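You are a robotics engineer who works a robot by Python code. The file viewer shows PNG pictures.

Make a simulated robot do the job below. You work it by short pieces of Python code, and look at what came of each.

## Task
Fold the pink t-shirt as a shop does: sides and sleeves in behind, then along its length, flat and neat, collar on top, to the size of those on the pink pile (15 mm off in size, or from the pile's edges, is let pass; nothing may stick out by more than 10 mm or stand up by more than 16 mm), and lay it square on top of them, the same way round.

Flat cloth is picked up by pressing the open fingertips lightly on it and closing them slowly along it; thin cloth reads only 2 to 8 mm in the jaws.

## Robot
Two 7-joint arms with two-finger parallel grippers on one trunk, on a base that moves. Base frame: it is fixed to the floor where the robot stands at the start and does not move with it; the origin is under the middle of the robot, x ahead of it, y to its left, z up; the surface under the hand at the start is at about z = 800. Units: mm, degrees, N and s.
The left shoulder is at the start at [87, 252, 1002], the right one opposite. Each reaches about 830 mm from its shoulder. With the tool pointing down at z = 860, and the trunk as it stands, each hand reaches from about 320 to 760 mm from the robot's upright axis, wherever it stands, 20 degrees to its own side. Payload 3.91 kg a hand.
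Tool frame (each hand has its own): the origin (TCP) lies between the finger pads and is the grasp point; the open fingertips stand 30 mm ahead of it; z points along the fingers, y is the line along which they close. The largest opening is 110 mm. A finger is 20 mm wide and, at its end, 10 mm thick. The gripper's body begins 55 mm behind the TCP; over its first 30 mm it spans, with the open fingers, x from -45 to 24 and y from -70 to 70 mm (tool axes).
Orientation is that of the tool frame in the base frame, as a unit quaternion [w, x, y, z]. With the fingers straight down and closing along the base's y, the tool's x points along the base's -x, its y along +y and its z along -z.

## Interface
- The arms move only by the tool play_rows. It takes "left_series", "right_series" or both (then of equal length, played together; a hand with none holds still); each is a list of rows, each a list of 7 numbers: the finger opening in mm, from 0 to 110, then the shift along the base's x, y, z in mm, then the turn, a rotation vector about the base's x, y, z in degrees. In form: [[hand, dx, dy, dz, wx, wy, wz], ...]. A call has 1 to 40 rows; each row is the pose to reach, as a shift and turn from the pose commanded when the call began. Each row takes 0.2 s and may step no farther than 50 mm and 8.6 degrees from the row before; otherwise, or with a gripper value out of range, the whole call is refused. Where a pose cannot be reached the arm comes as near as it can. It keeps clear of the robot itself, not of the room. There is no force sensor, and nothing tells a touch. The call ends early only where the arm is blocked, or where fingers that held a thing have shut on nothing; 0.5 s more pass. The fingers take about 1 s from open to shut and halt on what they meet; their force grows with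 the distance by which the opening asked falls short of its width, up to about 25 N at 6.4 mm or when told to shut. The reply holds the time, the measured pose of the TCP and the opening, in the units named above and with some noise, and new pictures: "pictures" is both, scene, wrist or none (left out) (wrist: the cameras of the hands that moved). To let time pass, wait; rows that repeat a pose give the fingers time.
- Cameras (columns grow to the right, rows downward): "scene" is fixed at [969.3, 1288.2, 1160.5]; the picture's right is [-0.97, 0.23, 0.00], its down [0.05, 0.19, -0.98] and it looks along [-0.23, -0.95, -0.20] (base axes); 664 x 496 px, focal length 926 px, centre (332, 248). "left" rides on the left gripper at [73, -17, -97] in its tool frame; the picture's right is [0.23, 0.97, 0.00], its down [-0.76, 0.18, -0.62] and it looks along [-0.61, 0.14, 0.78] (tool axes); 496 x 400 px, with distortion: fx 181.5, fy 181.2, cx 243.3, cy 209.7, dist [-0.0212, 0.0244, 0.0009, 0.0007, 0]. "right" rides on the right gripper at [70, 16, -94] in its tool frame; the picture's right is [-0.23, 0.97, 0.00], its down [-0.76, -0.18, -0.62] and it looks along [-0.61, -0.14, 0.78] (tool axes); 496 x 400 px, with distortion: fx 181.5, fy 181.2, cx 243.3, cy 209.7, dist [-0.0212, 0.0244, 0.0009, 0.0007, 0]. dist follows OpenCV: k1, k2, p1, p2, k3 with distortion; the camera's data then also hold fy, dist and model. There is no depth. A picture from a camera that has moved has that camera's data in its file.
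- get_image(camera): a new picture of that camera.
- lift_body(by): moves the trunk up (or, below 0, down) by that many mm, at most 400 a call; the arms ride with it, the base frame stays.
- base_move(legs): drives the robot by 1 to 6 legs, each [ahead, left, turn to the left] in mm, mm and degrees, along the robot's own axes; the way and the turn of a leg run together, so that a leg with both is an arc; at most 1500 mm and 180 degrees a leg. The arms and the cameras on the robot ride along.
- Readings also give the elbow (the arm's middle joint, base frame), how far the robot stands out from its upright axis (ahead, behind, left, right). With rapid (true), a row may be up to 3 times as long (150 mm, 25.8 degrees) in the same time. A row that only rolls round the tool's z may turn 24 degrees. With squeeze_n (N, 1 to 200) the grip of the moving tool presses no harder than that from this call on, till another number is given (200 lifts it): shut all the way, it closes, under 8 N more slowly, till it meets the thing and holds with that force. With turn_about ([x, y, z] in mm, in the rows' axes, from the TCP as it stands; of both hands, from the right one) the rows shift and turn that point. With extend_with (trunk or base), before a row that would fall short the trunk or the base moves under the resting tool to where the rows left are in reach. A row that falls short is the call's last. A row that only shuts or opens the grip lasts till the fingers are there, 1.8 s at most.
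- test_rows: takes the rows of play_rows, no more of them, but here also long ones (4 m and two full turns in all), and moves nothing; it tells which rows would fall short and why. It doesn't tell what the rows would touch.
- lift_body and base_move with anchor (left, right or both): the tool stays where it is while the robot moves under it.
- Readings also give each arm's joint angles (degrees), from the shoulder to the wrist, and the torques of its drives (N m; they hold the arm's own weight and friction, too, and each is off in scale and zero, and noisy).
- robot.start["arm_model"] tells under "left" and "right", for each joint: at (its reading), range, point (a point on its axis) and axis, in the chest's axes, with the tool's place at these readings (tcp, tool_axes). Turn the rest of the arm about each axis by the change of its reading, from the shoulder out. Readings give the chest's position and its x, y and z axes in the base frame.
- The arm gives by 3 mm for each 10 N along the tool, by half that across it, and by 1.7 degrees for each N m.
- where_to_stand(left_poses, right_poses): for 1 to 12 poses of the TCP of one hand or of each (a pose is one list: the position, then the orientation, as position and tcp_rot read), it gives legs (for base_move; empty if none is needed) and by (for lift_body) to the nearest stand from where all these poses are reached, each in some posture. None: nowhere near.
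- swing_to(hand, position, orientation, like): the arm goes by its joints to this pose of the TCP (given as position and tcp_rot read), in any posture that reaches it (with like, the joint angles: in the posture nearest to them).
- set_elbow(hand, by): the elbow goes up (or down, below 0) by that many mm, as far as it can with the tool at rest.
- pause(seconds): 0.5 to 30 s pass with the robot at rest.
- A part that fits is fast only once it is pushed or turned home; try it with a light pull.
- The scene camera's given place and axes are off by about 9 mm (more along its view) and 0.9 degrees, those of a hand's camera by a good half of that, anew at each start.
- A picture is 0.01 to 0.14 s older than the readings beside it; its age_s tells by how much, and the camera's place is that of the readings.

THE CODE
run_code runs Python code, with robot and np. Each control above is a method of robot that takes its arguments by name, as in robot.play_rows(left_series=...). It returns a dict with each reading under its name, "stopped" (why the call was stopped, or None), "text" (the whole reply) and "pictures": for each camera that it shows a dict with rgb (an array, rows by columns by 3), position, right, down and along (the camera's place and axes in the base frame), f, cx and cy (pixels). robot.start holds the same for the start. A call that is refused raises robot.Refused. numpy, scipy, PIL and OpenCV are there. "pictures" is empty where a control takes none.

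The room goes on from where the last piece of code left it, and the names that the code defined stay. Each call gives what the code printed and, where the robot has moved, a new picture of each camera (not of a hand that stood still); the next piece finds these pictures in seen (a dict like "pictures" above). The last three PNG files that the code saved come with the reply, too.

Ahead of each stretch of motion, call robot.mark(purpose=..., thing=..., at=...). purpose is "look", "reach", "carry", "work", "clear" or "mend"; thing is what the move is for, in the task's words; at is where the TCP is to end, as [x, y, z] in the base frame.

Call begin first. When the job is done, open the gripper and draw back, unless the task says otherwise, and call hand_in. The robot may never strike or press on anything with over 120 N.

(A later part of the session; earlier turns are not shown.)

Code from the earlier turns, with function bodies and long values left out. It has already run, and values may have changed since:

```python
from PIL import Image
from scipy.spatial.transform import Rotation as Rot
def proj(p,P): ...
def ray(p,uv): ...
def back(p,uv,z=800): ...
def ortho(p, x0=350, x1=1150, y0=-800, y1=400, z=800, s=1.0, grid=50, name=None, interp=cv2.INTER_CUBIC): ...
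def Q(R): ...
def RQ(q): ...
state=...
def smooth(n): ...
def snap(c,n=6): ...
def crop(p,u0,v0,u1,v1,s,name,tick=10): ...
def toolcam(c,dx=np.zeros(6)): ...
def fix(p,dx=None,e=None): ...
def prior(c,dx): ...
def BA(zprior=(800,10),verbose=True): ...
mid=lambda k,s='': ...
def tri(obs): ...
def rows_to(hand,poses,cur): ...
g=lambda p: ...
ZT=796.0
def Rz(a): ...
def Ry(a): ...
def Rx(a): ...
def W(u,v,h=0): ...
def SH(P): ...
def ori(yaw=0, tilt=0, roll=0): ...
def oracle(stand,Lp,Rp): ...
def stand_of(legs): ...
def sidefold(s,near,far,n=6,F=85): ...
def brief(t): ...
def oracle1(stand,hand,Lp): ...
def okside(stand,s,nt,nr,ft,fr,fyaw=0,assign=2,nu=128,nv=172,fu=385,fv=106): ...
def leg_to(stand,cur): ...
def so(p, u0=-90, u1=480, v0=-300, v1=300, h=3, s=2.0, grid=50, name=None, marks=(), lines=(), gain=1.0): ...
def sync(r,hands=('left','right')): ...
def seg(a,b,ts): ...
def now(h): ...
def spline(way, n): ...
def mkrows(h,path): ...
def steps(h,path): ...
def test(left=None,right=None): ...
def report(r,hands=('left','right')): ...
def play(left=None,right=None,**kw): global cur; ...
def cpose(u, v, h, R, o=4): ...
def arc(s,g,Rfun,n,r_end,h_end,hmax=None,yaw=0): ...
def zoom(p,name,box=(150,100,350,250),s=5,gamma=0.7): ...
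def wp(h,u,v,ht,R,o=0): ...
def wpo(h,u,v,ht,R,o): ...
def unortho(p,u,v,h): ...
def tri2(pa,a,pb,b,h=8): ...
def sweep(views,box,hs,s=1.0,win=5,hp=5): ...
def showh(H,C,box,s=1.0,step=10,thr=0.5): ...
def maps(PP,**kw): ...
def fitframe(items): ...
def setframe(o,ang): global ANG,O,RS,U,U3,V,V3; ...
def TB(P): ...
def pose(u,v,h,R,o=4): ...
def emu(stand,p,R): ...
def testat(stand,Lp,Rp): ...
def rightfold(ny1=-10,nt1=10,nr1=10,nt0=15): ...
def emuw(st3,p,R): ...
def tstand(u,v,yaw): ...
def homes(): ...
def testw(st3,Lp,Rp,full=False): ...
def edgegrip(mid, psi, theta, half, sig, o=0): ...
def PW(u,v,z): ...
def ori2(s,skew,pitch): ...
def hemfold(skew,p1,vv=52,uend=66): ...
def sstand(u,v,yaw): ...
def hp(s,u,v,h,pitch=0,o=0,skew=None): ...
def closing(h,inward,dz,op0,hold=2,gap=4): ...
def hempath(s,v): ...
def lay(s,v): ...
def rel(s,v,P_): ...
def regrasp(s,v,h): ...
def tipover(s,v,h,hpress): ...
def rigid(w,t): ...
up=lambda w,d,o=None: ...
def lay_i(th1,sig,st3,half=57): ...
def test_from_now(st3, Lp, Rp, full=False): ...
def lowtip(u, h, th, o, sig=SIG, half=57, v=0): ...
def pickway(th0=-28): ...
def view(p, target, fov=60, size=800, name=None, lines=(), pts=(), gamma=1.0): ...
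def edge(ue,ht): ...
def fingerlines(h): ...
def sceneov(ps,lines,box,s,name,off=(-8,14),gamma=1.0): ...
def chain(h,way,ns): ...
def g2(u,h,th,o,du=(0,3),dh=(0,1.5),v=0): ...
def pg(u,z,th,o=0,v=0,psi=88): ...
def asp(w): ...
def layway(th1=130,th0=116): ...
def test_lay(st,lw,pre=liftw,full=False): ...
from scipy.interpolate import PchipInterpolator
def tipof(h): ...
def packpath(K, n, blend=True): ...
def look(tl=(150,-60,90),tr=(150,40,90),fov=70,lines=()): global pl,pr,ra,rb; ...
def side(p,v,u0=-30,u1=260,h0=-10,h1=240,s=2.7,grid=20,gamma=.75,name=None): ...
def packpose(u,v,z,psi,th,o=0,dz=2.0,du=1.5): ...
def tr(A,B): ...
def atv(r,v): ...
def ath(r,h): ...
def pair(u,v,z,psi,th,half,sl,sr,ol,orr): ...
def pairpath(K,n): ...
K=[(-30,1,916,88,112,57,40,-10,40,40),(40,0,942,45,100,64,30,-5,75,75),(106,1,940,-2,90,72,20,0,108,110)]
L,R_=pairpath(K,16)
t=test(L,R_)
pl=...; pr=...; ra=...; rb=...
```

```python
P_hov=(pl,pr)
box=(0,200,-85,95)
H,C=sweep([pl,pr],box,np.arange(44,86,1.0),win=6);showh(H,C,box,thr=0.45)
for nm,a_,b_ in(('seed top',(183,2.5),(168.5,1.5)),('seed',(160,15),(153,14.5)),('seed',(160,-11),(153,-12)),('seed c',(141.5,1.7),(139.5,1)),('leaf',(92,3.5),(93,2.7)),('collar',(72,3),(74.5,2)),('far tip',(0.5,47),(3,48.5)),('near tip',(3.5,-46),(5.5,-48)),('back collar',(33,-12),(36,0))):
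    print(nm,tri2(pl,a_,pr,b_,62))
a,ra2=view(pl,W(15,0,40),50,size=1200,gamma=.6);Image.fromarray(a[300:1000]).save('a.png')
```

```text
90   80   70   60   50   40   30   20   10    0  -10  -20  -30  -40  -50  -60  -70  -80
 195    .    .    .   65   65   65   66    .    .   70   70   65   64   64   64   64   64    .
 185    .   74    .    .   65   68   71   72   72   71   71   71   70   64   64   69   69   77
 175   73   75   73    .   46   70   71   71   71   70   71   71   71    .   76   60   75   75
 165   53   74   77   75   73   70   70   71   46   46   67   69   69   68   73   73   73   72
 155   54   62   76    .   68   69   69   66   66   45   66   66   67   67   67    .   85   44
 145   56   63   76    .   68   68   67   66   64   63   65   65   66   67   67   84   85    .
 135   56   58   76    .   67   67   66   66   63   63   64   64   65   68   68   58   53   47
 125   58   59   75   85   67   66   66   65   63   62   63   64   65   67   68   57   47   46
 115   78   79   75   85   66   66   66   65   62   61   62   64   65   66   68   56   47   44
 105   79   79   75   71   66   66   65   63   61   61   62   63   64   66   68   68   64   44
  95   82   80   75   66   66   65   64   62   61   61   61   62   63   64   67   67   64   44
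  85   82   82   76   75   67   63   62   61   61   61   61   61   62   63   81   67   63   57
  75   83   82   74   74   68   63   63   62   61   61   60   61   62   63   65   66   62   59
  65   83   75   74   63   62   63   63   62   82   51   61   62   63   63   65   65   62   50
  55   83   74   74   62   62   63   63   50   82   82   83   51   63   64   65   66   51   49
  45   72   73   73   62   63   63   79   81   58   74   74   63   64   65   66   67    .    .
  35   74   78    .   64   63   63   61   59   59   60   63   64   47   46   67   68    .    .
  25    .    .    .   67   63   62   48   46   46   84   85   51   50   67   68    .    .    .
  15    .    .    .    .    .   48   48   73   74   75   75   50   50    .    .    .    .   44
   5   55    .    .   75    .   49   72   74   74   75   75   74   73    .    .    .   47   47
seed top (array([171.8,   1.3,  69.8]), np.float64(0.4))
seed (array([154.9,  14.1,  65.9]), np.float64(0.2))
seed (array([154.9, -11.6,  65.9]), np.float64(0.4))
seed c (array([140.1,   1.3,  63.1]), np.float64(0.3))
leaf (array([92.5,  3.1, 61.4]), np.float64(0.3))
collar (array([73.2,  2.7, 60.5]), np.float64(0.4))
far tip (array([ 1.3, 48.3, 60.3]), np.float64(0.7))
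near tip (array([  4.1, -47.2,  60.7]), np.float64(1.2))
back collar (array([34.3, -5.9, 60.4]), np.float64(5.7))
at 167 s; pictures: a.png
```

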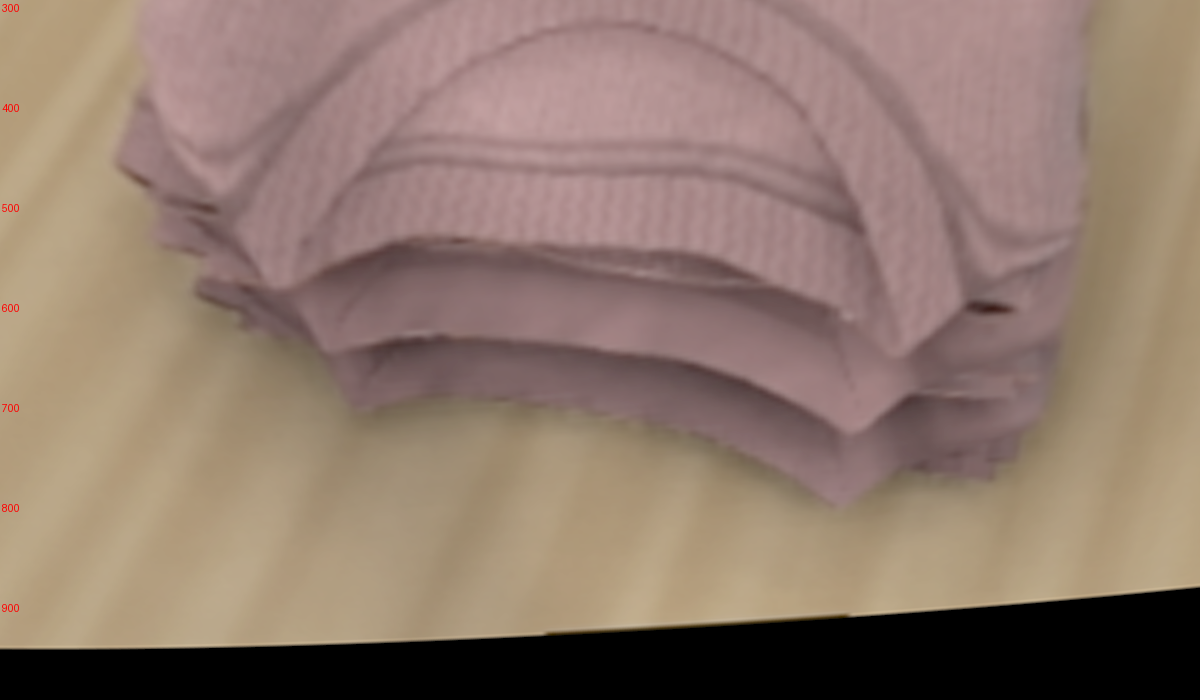

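```python
def pat(ul,ur,hl,hr,vl=6,vr=5,ol=108,orr=110,sl=20,sr=0):
    a=edgegrip(PW(ul,vl,ZT+hl),-2,90,0,(sl,sr),o=ol)[0];b=edgegrip(PW(ur,vr,ZT+hr),-2,90,0,(sl,sr),o=orr)[1]
    return a,b
seq=[pat(38,178,132,132,2,2),pat(45,177,112,112,4,3),pat(51,177,92,92,6,4),pat(52,177,78,76,6,4),pat(52,177,67,64,6,4),pat(52,177,59,55,6,4),pat(52,177,54.5,50.5,6,4),pat(52,177,54.5,50.5,6,4)]
L=[s[0] for s in seq];R_=[s[1] for s in seq];t=test(L,R_);print(t,steps('left',L))
if brief(t)=='OK':
    robot.mark(purpose='work',thing='folded pink t-shirt on the pile',at=[float(x) for x in PW(177,4,ZT+80)])
    r=play(L,R_)
    pl=fix(snap('left',6));pr=fix(snap('right',6))
    a,ra=view(pl,W(60,0,50),85,gamma=.65);b,rb=view(pr,W(160,0,50),85,gamma=.6)
    Image.fromarray(np.hstack([a,b])).save('vw.png')
```

```text
every row is in reach (np.float64(21.283796653792763), np.float64(3.755767880536812e-14))
clock 169.0 stopped None
left tip [51.9  5.2 55.5] err [-0.8  0.1  1. ] rot err [-0.  -0.2 -0.3] open 105.6 
   q [130.4, -10.3, -87.8, 44.3, 107.0, -80.6, -47.5] tau [19.5, 0.64, 6.46, -2.63, 0.12, 0.25, 0.38] elbow [526.9, -262.2, 1032.9]
right tip [176.1   3.8  54.8] err [-0.2  0.8  4.3] rot err [ 0.1 -0.1  0.1] open 107.6 
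   q [140.3, 45.5, -100.0, 92.9, 100.3, -90.0, -32.1] tau [13.0, -1.49, 5.65, -0.22, -0.01, -0.14, 0.04] elbow [559.0, -897.1, 1064.0]
at 169 s; pictures: scene, right, left, vw.png
```

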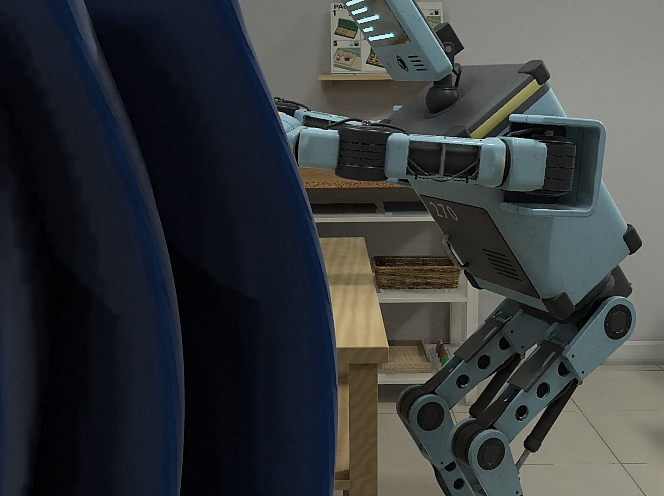

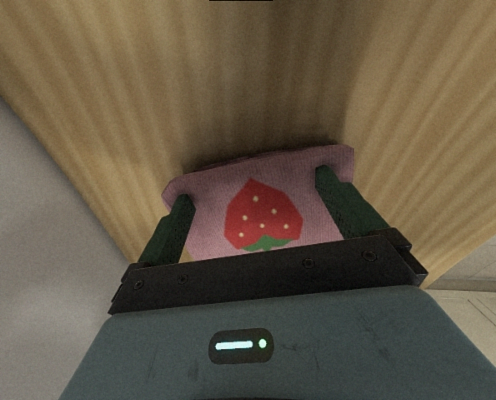

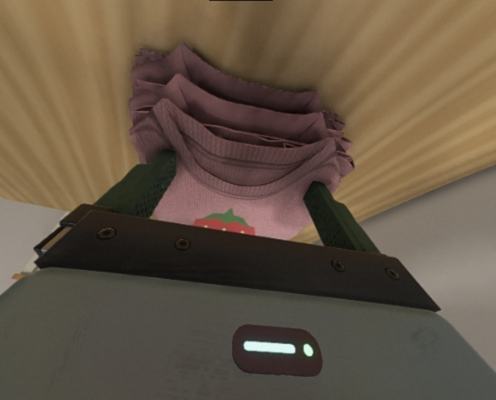

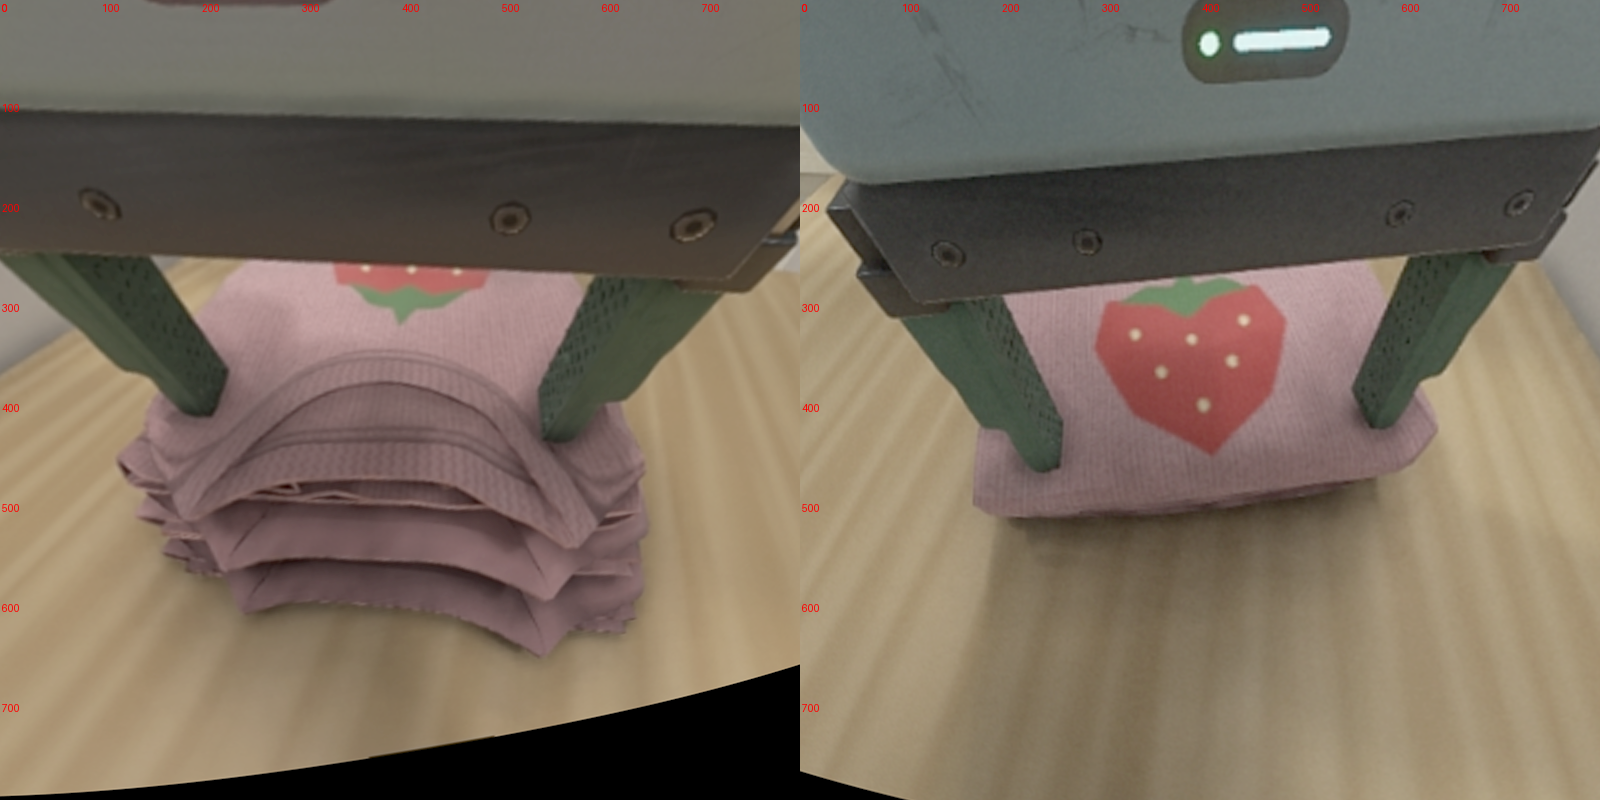

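```python
a0,b0=now('left'),now('right')
up=pat(52,177,84,84,6,4);hv=pat(78,150,140,140,7,7,sl=23,sr=15);dn=pat(90,138,56,57,7,7,sl=24,sr=22)
L=seg(a0,up[0],[.25,.6,1])+seg(up[0],hv[0],[.3,.6,.85,1]);R_=seg(b0,up[1],[.25,.6,1])+seg(up[1],hv[1],[.3,.6,.85,1])
t=test(L+[dn[0]],R_+[dn[1]]);print(t,steps('left',L),steps('right',R_))
def measure():
    global pl,pr,ra,rb,H,C
    pl=fix(snap('left',12));pr=fix(snap('right',12));print(SH(pl['position']).round(),SH(pr['position']).round())
    so(pl,-40,240,-140,140,h=64,s=2.8,grid=20,name='a.png',gain=1.4);so(pr,-40,240,-140,140,h=64,s=2.8,grid=20,name='b.png',gain=1.4)
    a,ra=view(pl,W(80,0,50),65,gamma=.65);b,rb=view(pr,W(130,0,50),65,gamma=.6)
    A=np.hstack([np.array(Image.open('a.png')),np.array(Image.open('b.png'))])
    Image.fromarray(A).save('ab.png');Image.fromarray(np.hstack([a,b])).save('vw.png')
    H,C=sweep([pl,pr],box,np.arange(50,84,1.0),win=6);showh(H,C,box,thr=0.45)
if brief(t)=='OK':
    robot.mark(purpose='work',thing='folded pink t-shirt on the pile',at=[float(x) for x in PW(149,7,ZT+85)])
    r=play(L,R_);measure()
```

```text
left hand would fall short: row 4, 5, 6, 7, 8 (row 4: the arm would meet the robot's body; short by 13.0 mm and 1.0 degrees; no clear posture reaches the last pose from here; it does with the base 100.0 mm ahead and 0.0 to the left; it does with the tool turned by [0.0, -14.0, 6.0] degrees about the base axes; with extend_with the robot looks for a place from which the rows are in reach) (np.float64(18.186550310906973), np.float64(0.9000000000000025)) (np.float64(17.496861696745512), np.float64(4.5))
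at 169 s; pictures: scene
```

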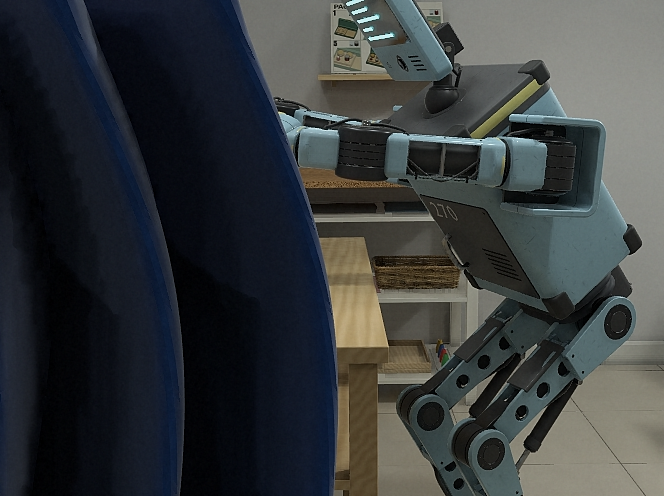

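```python
up=pat(52,177,84,84,6,4);hv=pat(20,150,140,138,7,7,sl=20,sr=0);dn=pat(20,132,140,53,7,7)
L=seg(a0,up[0],[.25,.6,1])+seg(up[0],hv[0],[.3,.6,.85,1]);R_=seg(b0,up[1],[.25,.6,1])+seg(up[1],hv[1],[.3,.6,.85,1])
t=test(L+[dn[0]],R_+[dn[1]]);print(t,steps('left',L),steps('right',R_))
if brief(t)=='OK':
    robot.mark(purpose='work',thing='folded pink t-shirt on the pile',at=[float(x) for x in PW(132,7,ZT+85)])
    r=play(L,R_);measure()
```

```text
every row is in reach (np.float64(19.351744107444205), np.float64(0.0)) (np.float64(18.134497511648945), np.float64(0.0))
clock 171.0 stopped None
left tip [ 19.5   6.4 139.7] err [-0.7  0.5 -0.3] rot err [ 0.  -0.1 -0.2] open 105.6 
   q [137.4, -8.1, -82.4, 42.0, 108.8, -89.5, -48.8] tau [20.79, 0.54, 6.56, -3.16, 0.18, 0.27, 0.23] elbow [521.9, -250.0, 1073.1]
right tip [149.1   6.4 138.5] err [-0.5  1.   0.5] rot err [0.  0.2 0.2] open 107.9 
   q [147.3, 39.2, -96.9, 85.5, 106.3, -98.3, -32.2] tau [17.77, -0.55, 8.02, -1.44, -0.19, -0.32, 0.0] elbow [565.1, -865.9, 1102.0]
[-87.  -8. 236.] [230. -11. 271.]
       90   80   70   60   50   40   30   20   10    0  -10  -20  -30  -40  -50  -60  -70  -80
 195   69    .    .    .    .    .    .    .   68   67   68    .   61   83   61   61   61    .
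 185   70   71    .    .    .    .   68   69   68   67   68   68   67   83   61   61    .    .
 175   70   71   72    .    .   69   69   69   67   66   67   67   67   66    .    .   72   75
 165   50   73   76   70   70   69   69   68   66   66   65   66   66   66    .   69   76   75
 155   50   76   71   70   70   69   69   66   65   65   65   65   66   66   64   83   82   50
 145   57   80   72   71   69   68   67   65   64   62   64   65   66   66   68   82   50   50
 135   57   62   72   71   68   67   66   66   62   62   64   65   66   68   69   69   50   50
 125   57   59   73   71   67   66   66   65   63   62   64   65   67   69   68   55   50   50
 115   50   71   73    .   67   66   66   65   62   62   63   65   66   67   69    .    .    .
 105   82   72   77    .   67   66   65   63   62   62   62   64   66   66   69    .    .    .
  95   50   61   74    .   67   65   64   63   62   62   62   63   64   64   83   83   83   83
  85   50   82   73   73   68   64   64   62   62   61   61   62   63    .   67   66   67   67
  75   83   83   83   74   68   64   64   63   61   61   61   61   62   63   66   65   65    .
  65   83   83   83   72   64   64   64   63   62   61   61   61   62   63   65    .    .    .
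  55   83   80   81   63   63   64   64   51   62   61   61   51   63   63   63    .    .    .
  45   83   78   70   62   63   63   80   82   83   73   73   63   63   63   63   63    .    .
  35    .   80    .   63   63   63   62   60   59   59   62   64   64   63   63   63    .   56
  25    .   83    .   64   63   63   50   60   59   59    .   51   50   63   62    .    .   51
  15   83   83    .    .    .   50   50   61   59   59    .   50   50    .    .   58    .   52
   5   58   83    .   56    .    .   50    .    .    .    .    .    .    .    .    .   52   52
at 171 s; pictures: scene, right, left, b.png, ab.png, vw.png
```

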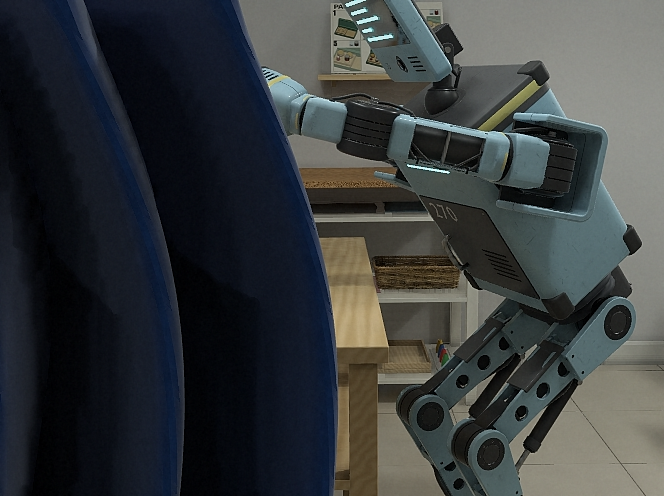

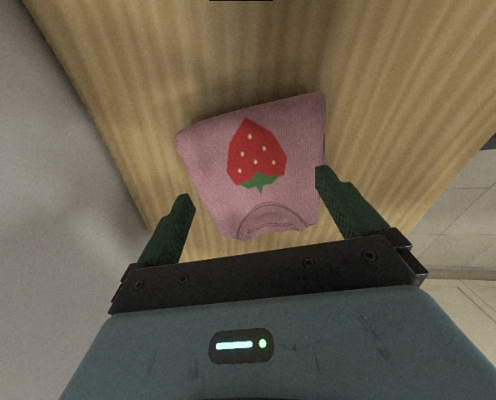

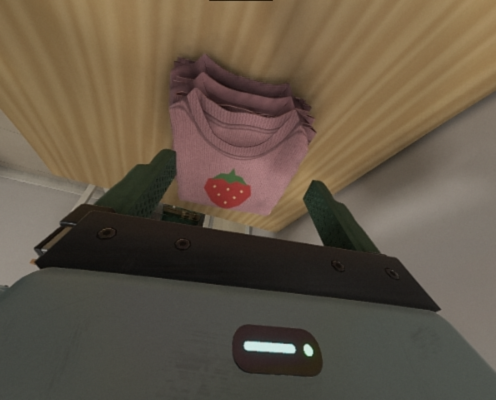

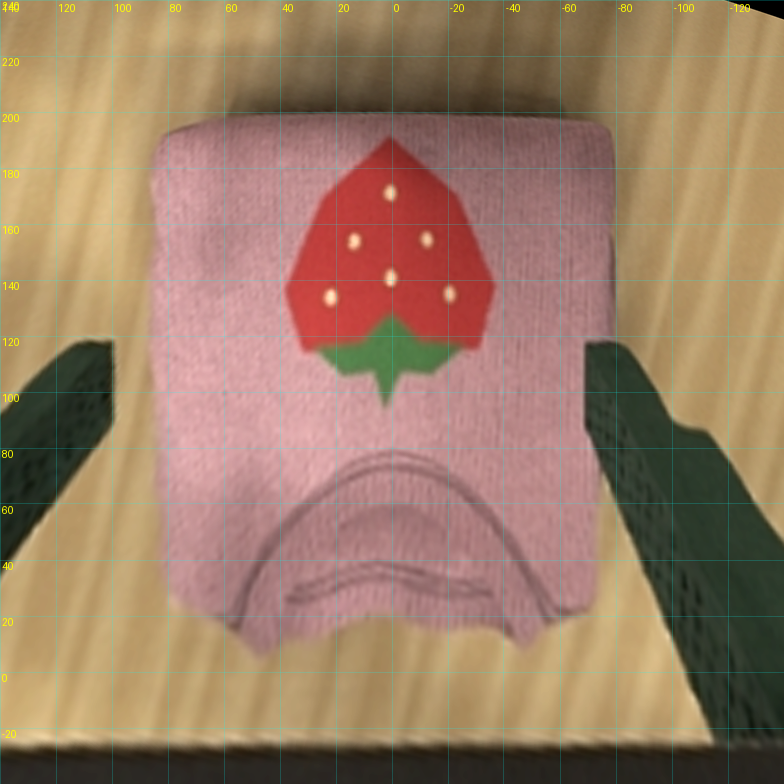

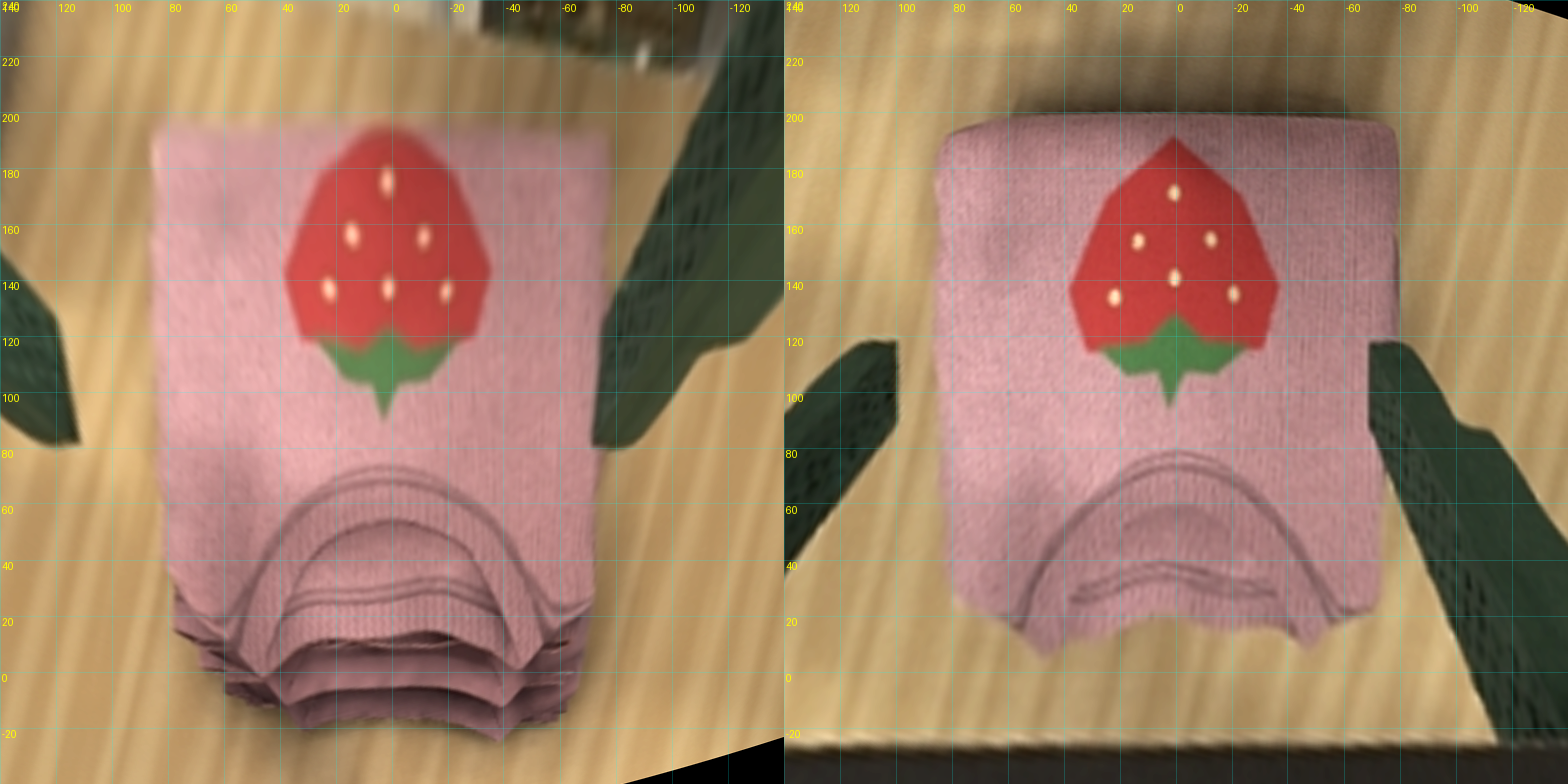

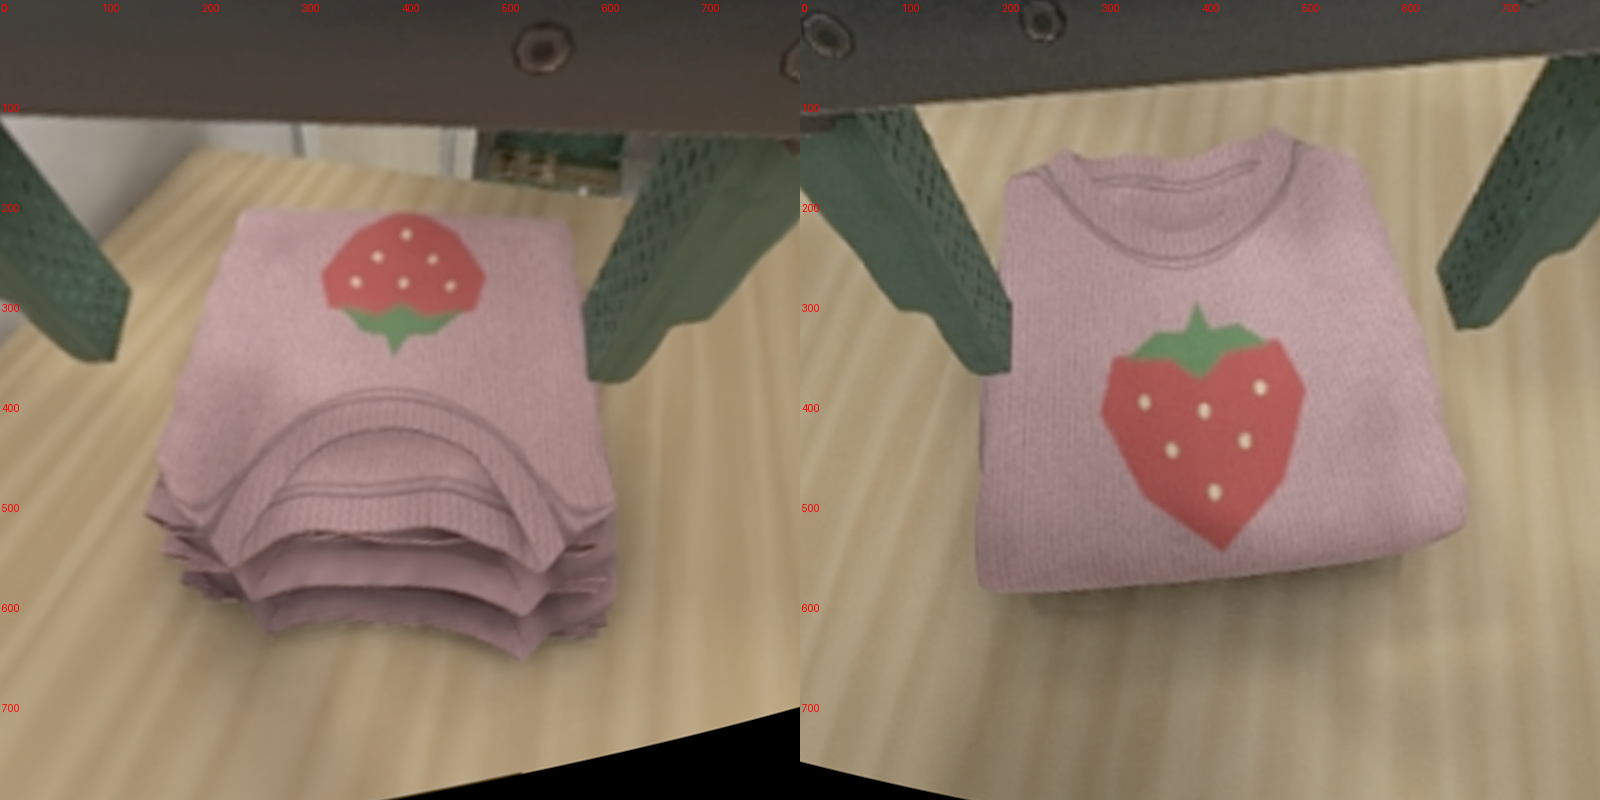

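```python
a0,b0=now('left'),now('right')
def rp(u,v,h,o,psi=88): return edgegrip(PW(u,v,ZT+h),psi,90,0,(0,0),o=o)[1]
lw_=pat(-25,150,150,138,0,7,sl=20,sr=0)[0]
R_=spline([b0,rp(125,55,112,65,65),rp(115,71,88,50)],9)+[rp(115,71,h,50) for h in(76,65,56,52,52)]+[rp(115,71,h,50) for h in(58,72,92)]+[rp(120,68,116,50),rp(126,62,136,50),rp(130,58,146,50)]
L=seg(a0,lw_,smooth(6));L+= [L[-1]]*(len(R_)-len(L))
print(steps('left',L),steps('right',R_))
try:
    t=test(L,R_);print(t)
except Exception as e: print(e)
```

```text
(np.float64(9.497924110786862), np.float64(0.0)) (np.float64(24.698178070456947), np.float64(12.469135802469141))
every row is in reach
at 171 s; pictures: scene
```

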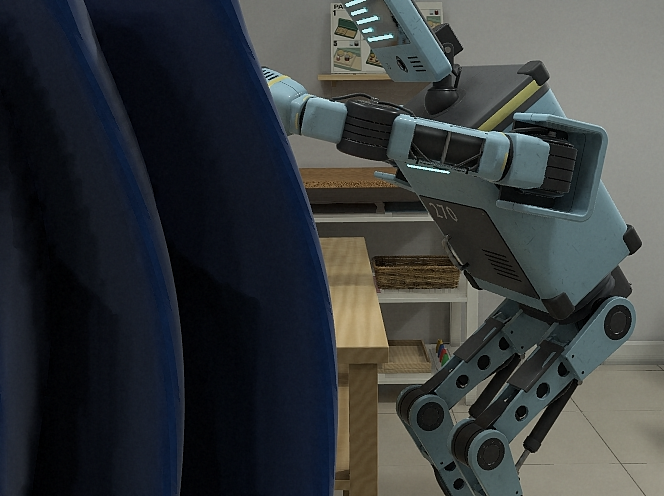

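```python
R_=spline([b0,rp(125,55,112,65,65),rp(115,71,88,50)],14)+[rp(115,71,h,50) for h in(76,65,56,52,52)]+[rp(115,71,h,50) for h in(58,72,92)]+[rp(120,68,116,50),rp(126,62,136,50),rp(130,58,146,50)]
L=seg(a0,lw_,smooth(7));L+= [L[-1]]*(len(R_)-len(L))
print(steps('left',L),steps('right',R_));t=test(L,R_);print(t)
if brief(t)=='OK' and steps('right',R_)[1]<8.6:
    robot.mark(purpose='work',thing='folded pink t-shirt on the pile',at=[float(x) for x in PW(115,71,ZT+84)])
    r=play(L,R_);measure()
```

```text
(np.float64(8.292118213870037), np.float64(0.0)) (np.float64(24.698178070456947), np.float64(8.00291545189505))
every row is in reach
clock 176.5 stopped None
left tip [-24.7  -0.7 149.9] err [-0.7 -0.3 -0.1] rot err [ 0.  -0.1 -0.2] open 105.6 
   q [138.2, 0.2, -83.1, 51.1, 110.7, -89.8, -47.7] tau [19.97, 1.2, 7.02, -2.99, 0.17, 0.37, 0.32] elbow [520.0, -201.1, 1080.0]
right tip [130.2  57.6 146.5] err [-0.4 -0.2  0.5] rot err [-0.  -0.1  0.1] open 48.8 
   q [143.0, 30.4, -91.9, 67.9, 101.4, -101.9, -130.1] tau [19.24, -0.89, 7.22, -1.2, -0.18, -0.32, 0.02] elbow [587.8, -817.1, 1093.2]
[-132.  -16.  246.] [147. 137. 280.]
       90   80   70   60   50   40   30   20   10    0  -10  -20  -30  -40  -50  -60  -70  -80
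 195    .    .    .    .   59   59   67    .    .   80   81    .    .    .    .    .   73    .
 185   65   66   67    .    .    .   68   69   69    .   80    .    .    .    .    .    .    .
 175   66   65   67    .    .   68   68   68   69    .    .    .    .    .    .    .    .    .
 165   67   67   68   70   69   69   69   68    .   78   64   83   83   82   81   80    .    .
 155   69   58   68   72   69   69   68   64   64   64   64   51   83   82   81   80    .    .
 145   59   60   70   69   69   68   67   65   63   62   64   64   65   65   81    .   68   83
 135   61   61    .   69   69   67   65   65   62   61   76   64   65   66   66    .   82   82
 125   63   63   61   70   69   66   65   65   62   61   64   65   66   66   67    .   81   80
 115   65   64   65   70   67   66   65   64   62   62   63   64   66   66    .   77   77   79
 105   67   61   62   68   66   65   65   63   62   61   62   63   65   66    .   70   75   79
  95   58   60   61   67   66   65   64   62   61   61   61   63   64   65    .   69   65   63
  85   57   60   61    .   66    .    .   59   59   60   59   58   57    .    .   68   64   63
  75   55   61   62    .    .   64    .    .   59   59   59   57   57   55   51    .   64   62
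  65   52   62   63    .    .   64    .    .    .    .    .   58   56   53    .    .    .    .
  55    .   62   61    .   63   64   53    .    .    .   64    .    .    .    .    .    .    .
  45    .   62   62   63   63   63   53    .    .   62    .    .    .    .    .    .    .    .
  35    .   67   65   64   63   63   62   61   61    .   76   79    .    .    .    .    .    .
  25    .   66   66   65   63   63   51   51    .    .   79   81   66    .    .    .    .    .
  15    .    .    .    .   74   53   52    .    .   50    .    .   66    .    .    .    .    .
   5   74   51   51    .   73   54   53    .    .   51    .    .    .    .    .    .    .    .
at 176 s; pictures: scene, right, left, b.png, ab.png, vw.png
```

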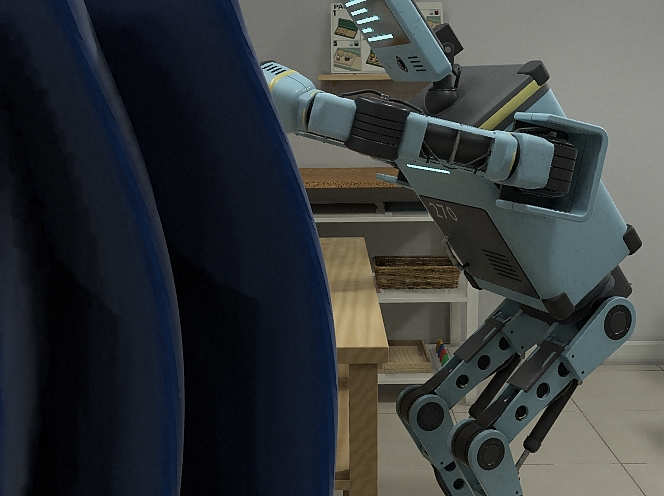

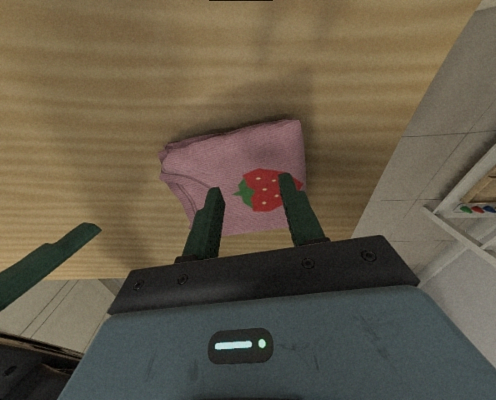

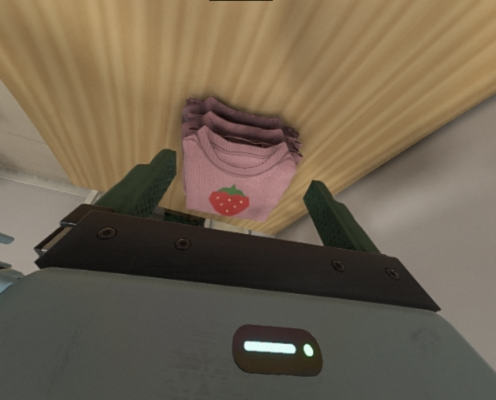

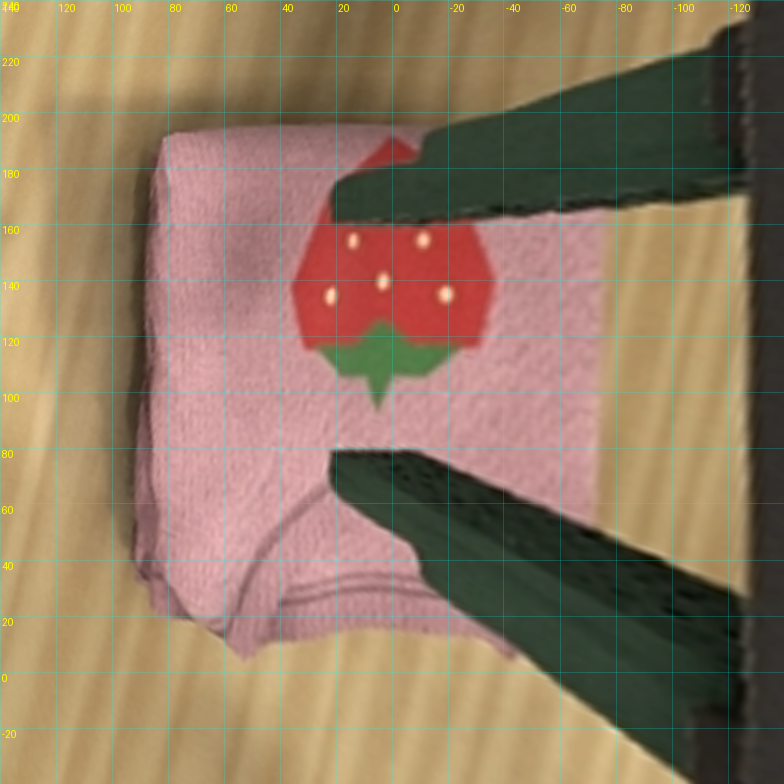

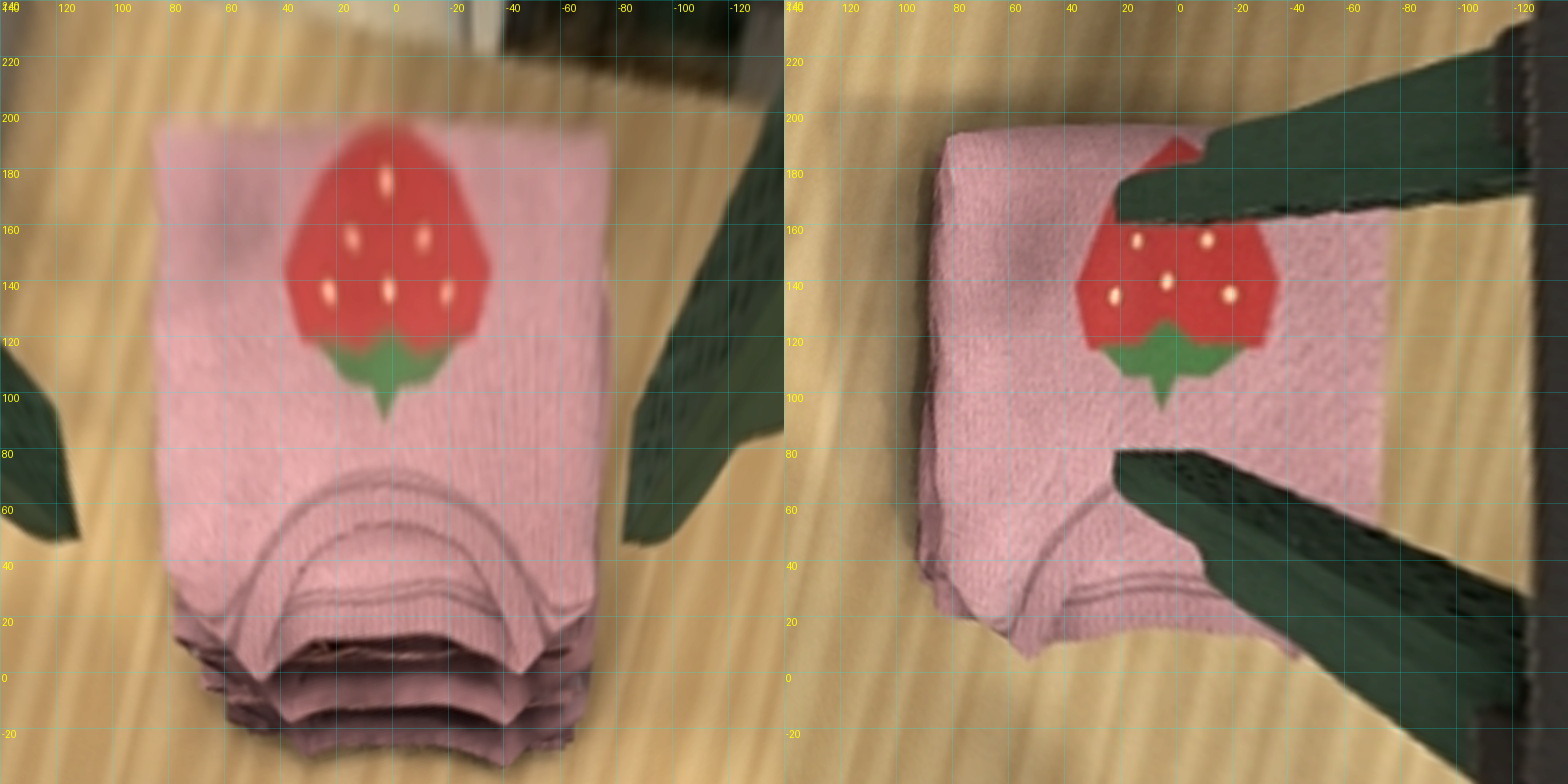

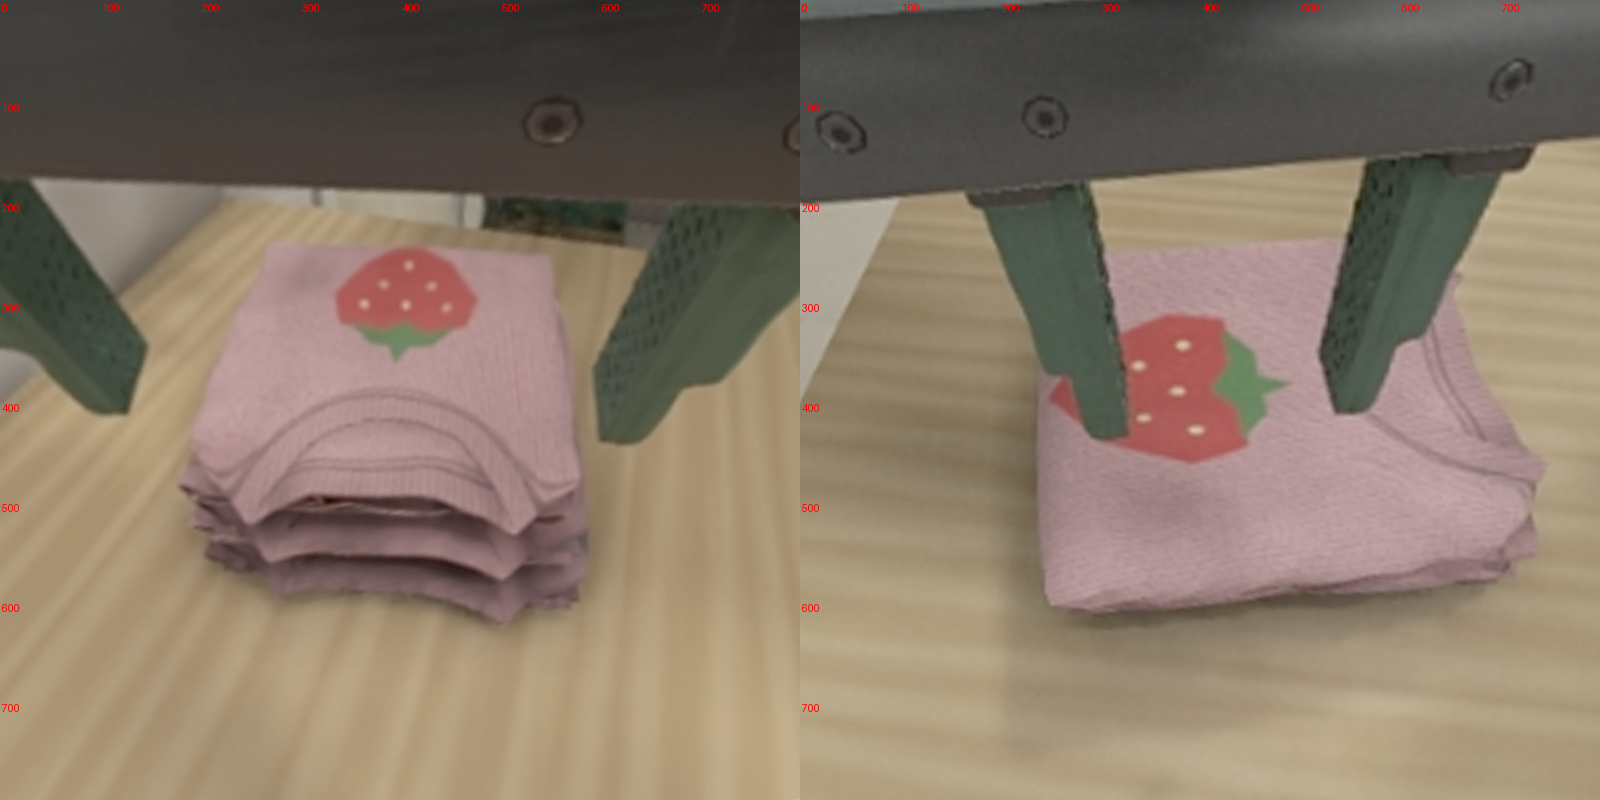

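```python
P_fin=(pl,pr)
a0,b0=now('left'),now('right')
a1=(110,a0[1]+np.array([-130,70,50.]),a0[2]);b1=(110,b0[1]+np.array([-170,-50,60.]),b0[2])
L=seg(a0,a1,smooth(8));R_=seg(b0,b1,smooth(8));t=test(L,R_);print(t,steps('right',R_))
if brief(t)=='OK':
    robot.mark(purpose='clear',thing='folded pink t-shirt on the pile',at=[float(x) for x in b1[1]])
    r=play(L,R_)
    pl=fix(snap('left',12));pr=fix(snap('right',12));print(SH(pl['position']).round(),SH(pr['position']).round())
    a,ra=view(pl,W(90,0,45),40,gamma=.65);b,rb=view(pr,W(110,0,45),52,gamma=.6)
    Image.fromarray(np.hstack([a,b])).save('vw.png')
    PL=[[(-2,44),(8,0),(-2,-45),(18,-80),(45,-84),(195,-77),(197,0),(195,77),(45,88),(18,85),(-2,44)]]
    so(pl,-40,240,-140,140,h=62,s=2.8,grid=20,name='a.png',gain=1.4,lines=PL);so(pr,-40,240,-140,140,h=62,s=2.8,grid=20,name='b.png',gain=1.4,lines=PL)
    Image.fromarray(np.hstack([np.array(Image.open('a.png')),np.array(Image.open('b.png'))])).save('ab.png')
    Image.open('vw.png').save('vw2.png')
```

```text
every row is in reach (np.float64(28.866302104994276), np.float64(0.0))
clock 178.5 stopped None
left tip [ -90.5 -132.8  200.3] err [-0.5  0.2  0.3] rot err [-0.  -0.2 -0. ] open 108.6 
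   q [143.5, 24.9, -79.1, 92.9, 117.4, -89.3, -27.9] tau [16.96, -0.56, 8.65, -5.04, 0.23, 0.28, 0.3] elbow [471.1, -66.2, 1104.2]
right tip [ 185.8 -110.6  206.4] err [-0.6  0.   0.4] rot err [ 0.2 -0.3 -0.1] open 109.9 
   q [153.2, 51.3, -85.3, 108.0, 115.2, -108.4, -106.8] tau [13.11, -2.14, 7.2, -2.33, -0.06, -0.32, 0.01] elbow [521.0, -928.0, 1111.9]
[-197. -148.  297.] [204. -32. 340.]
at 178 s; pictures: scene, right, left, b.png, ab.png, vw2.png
```

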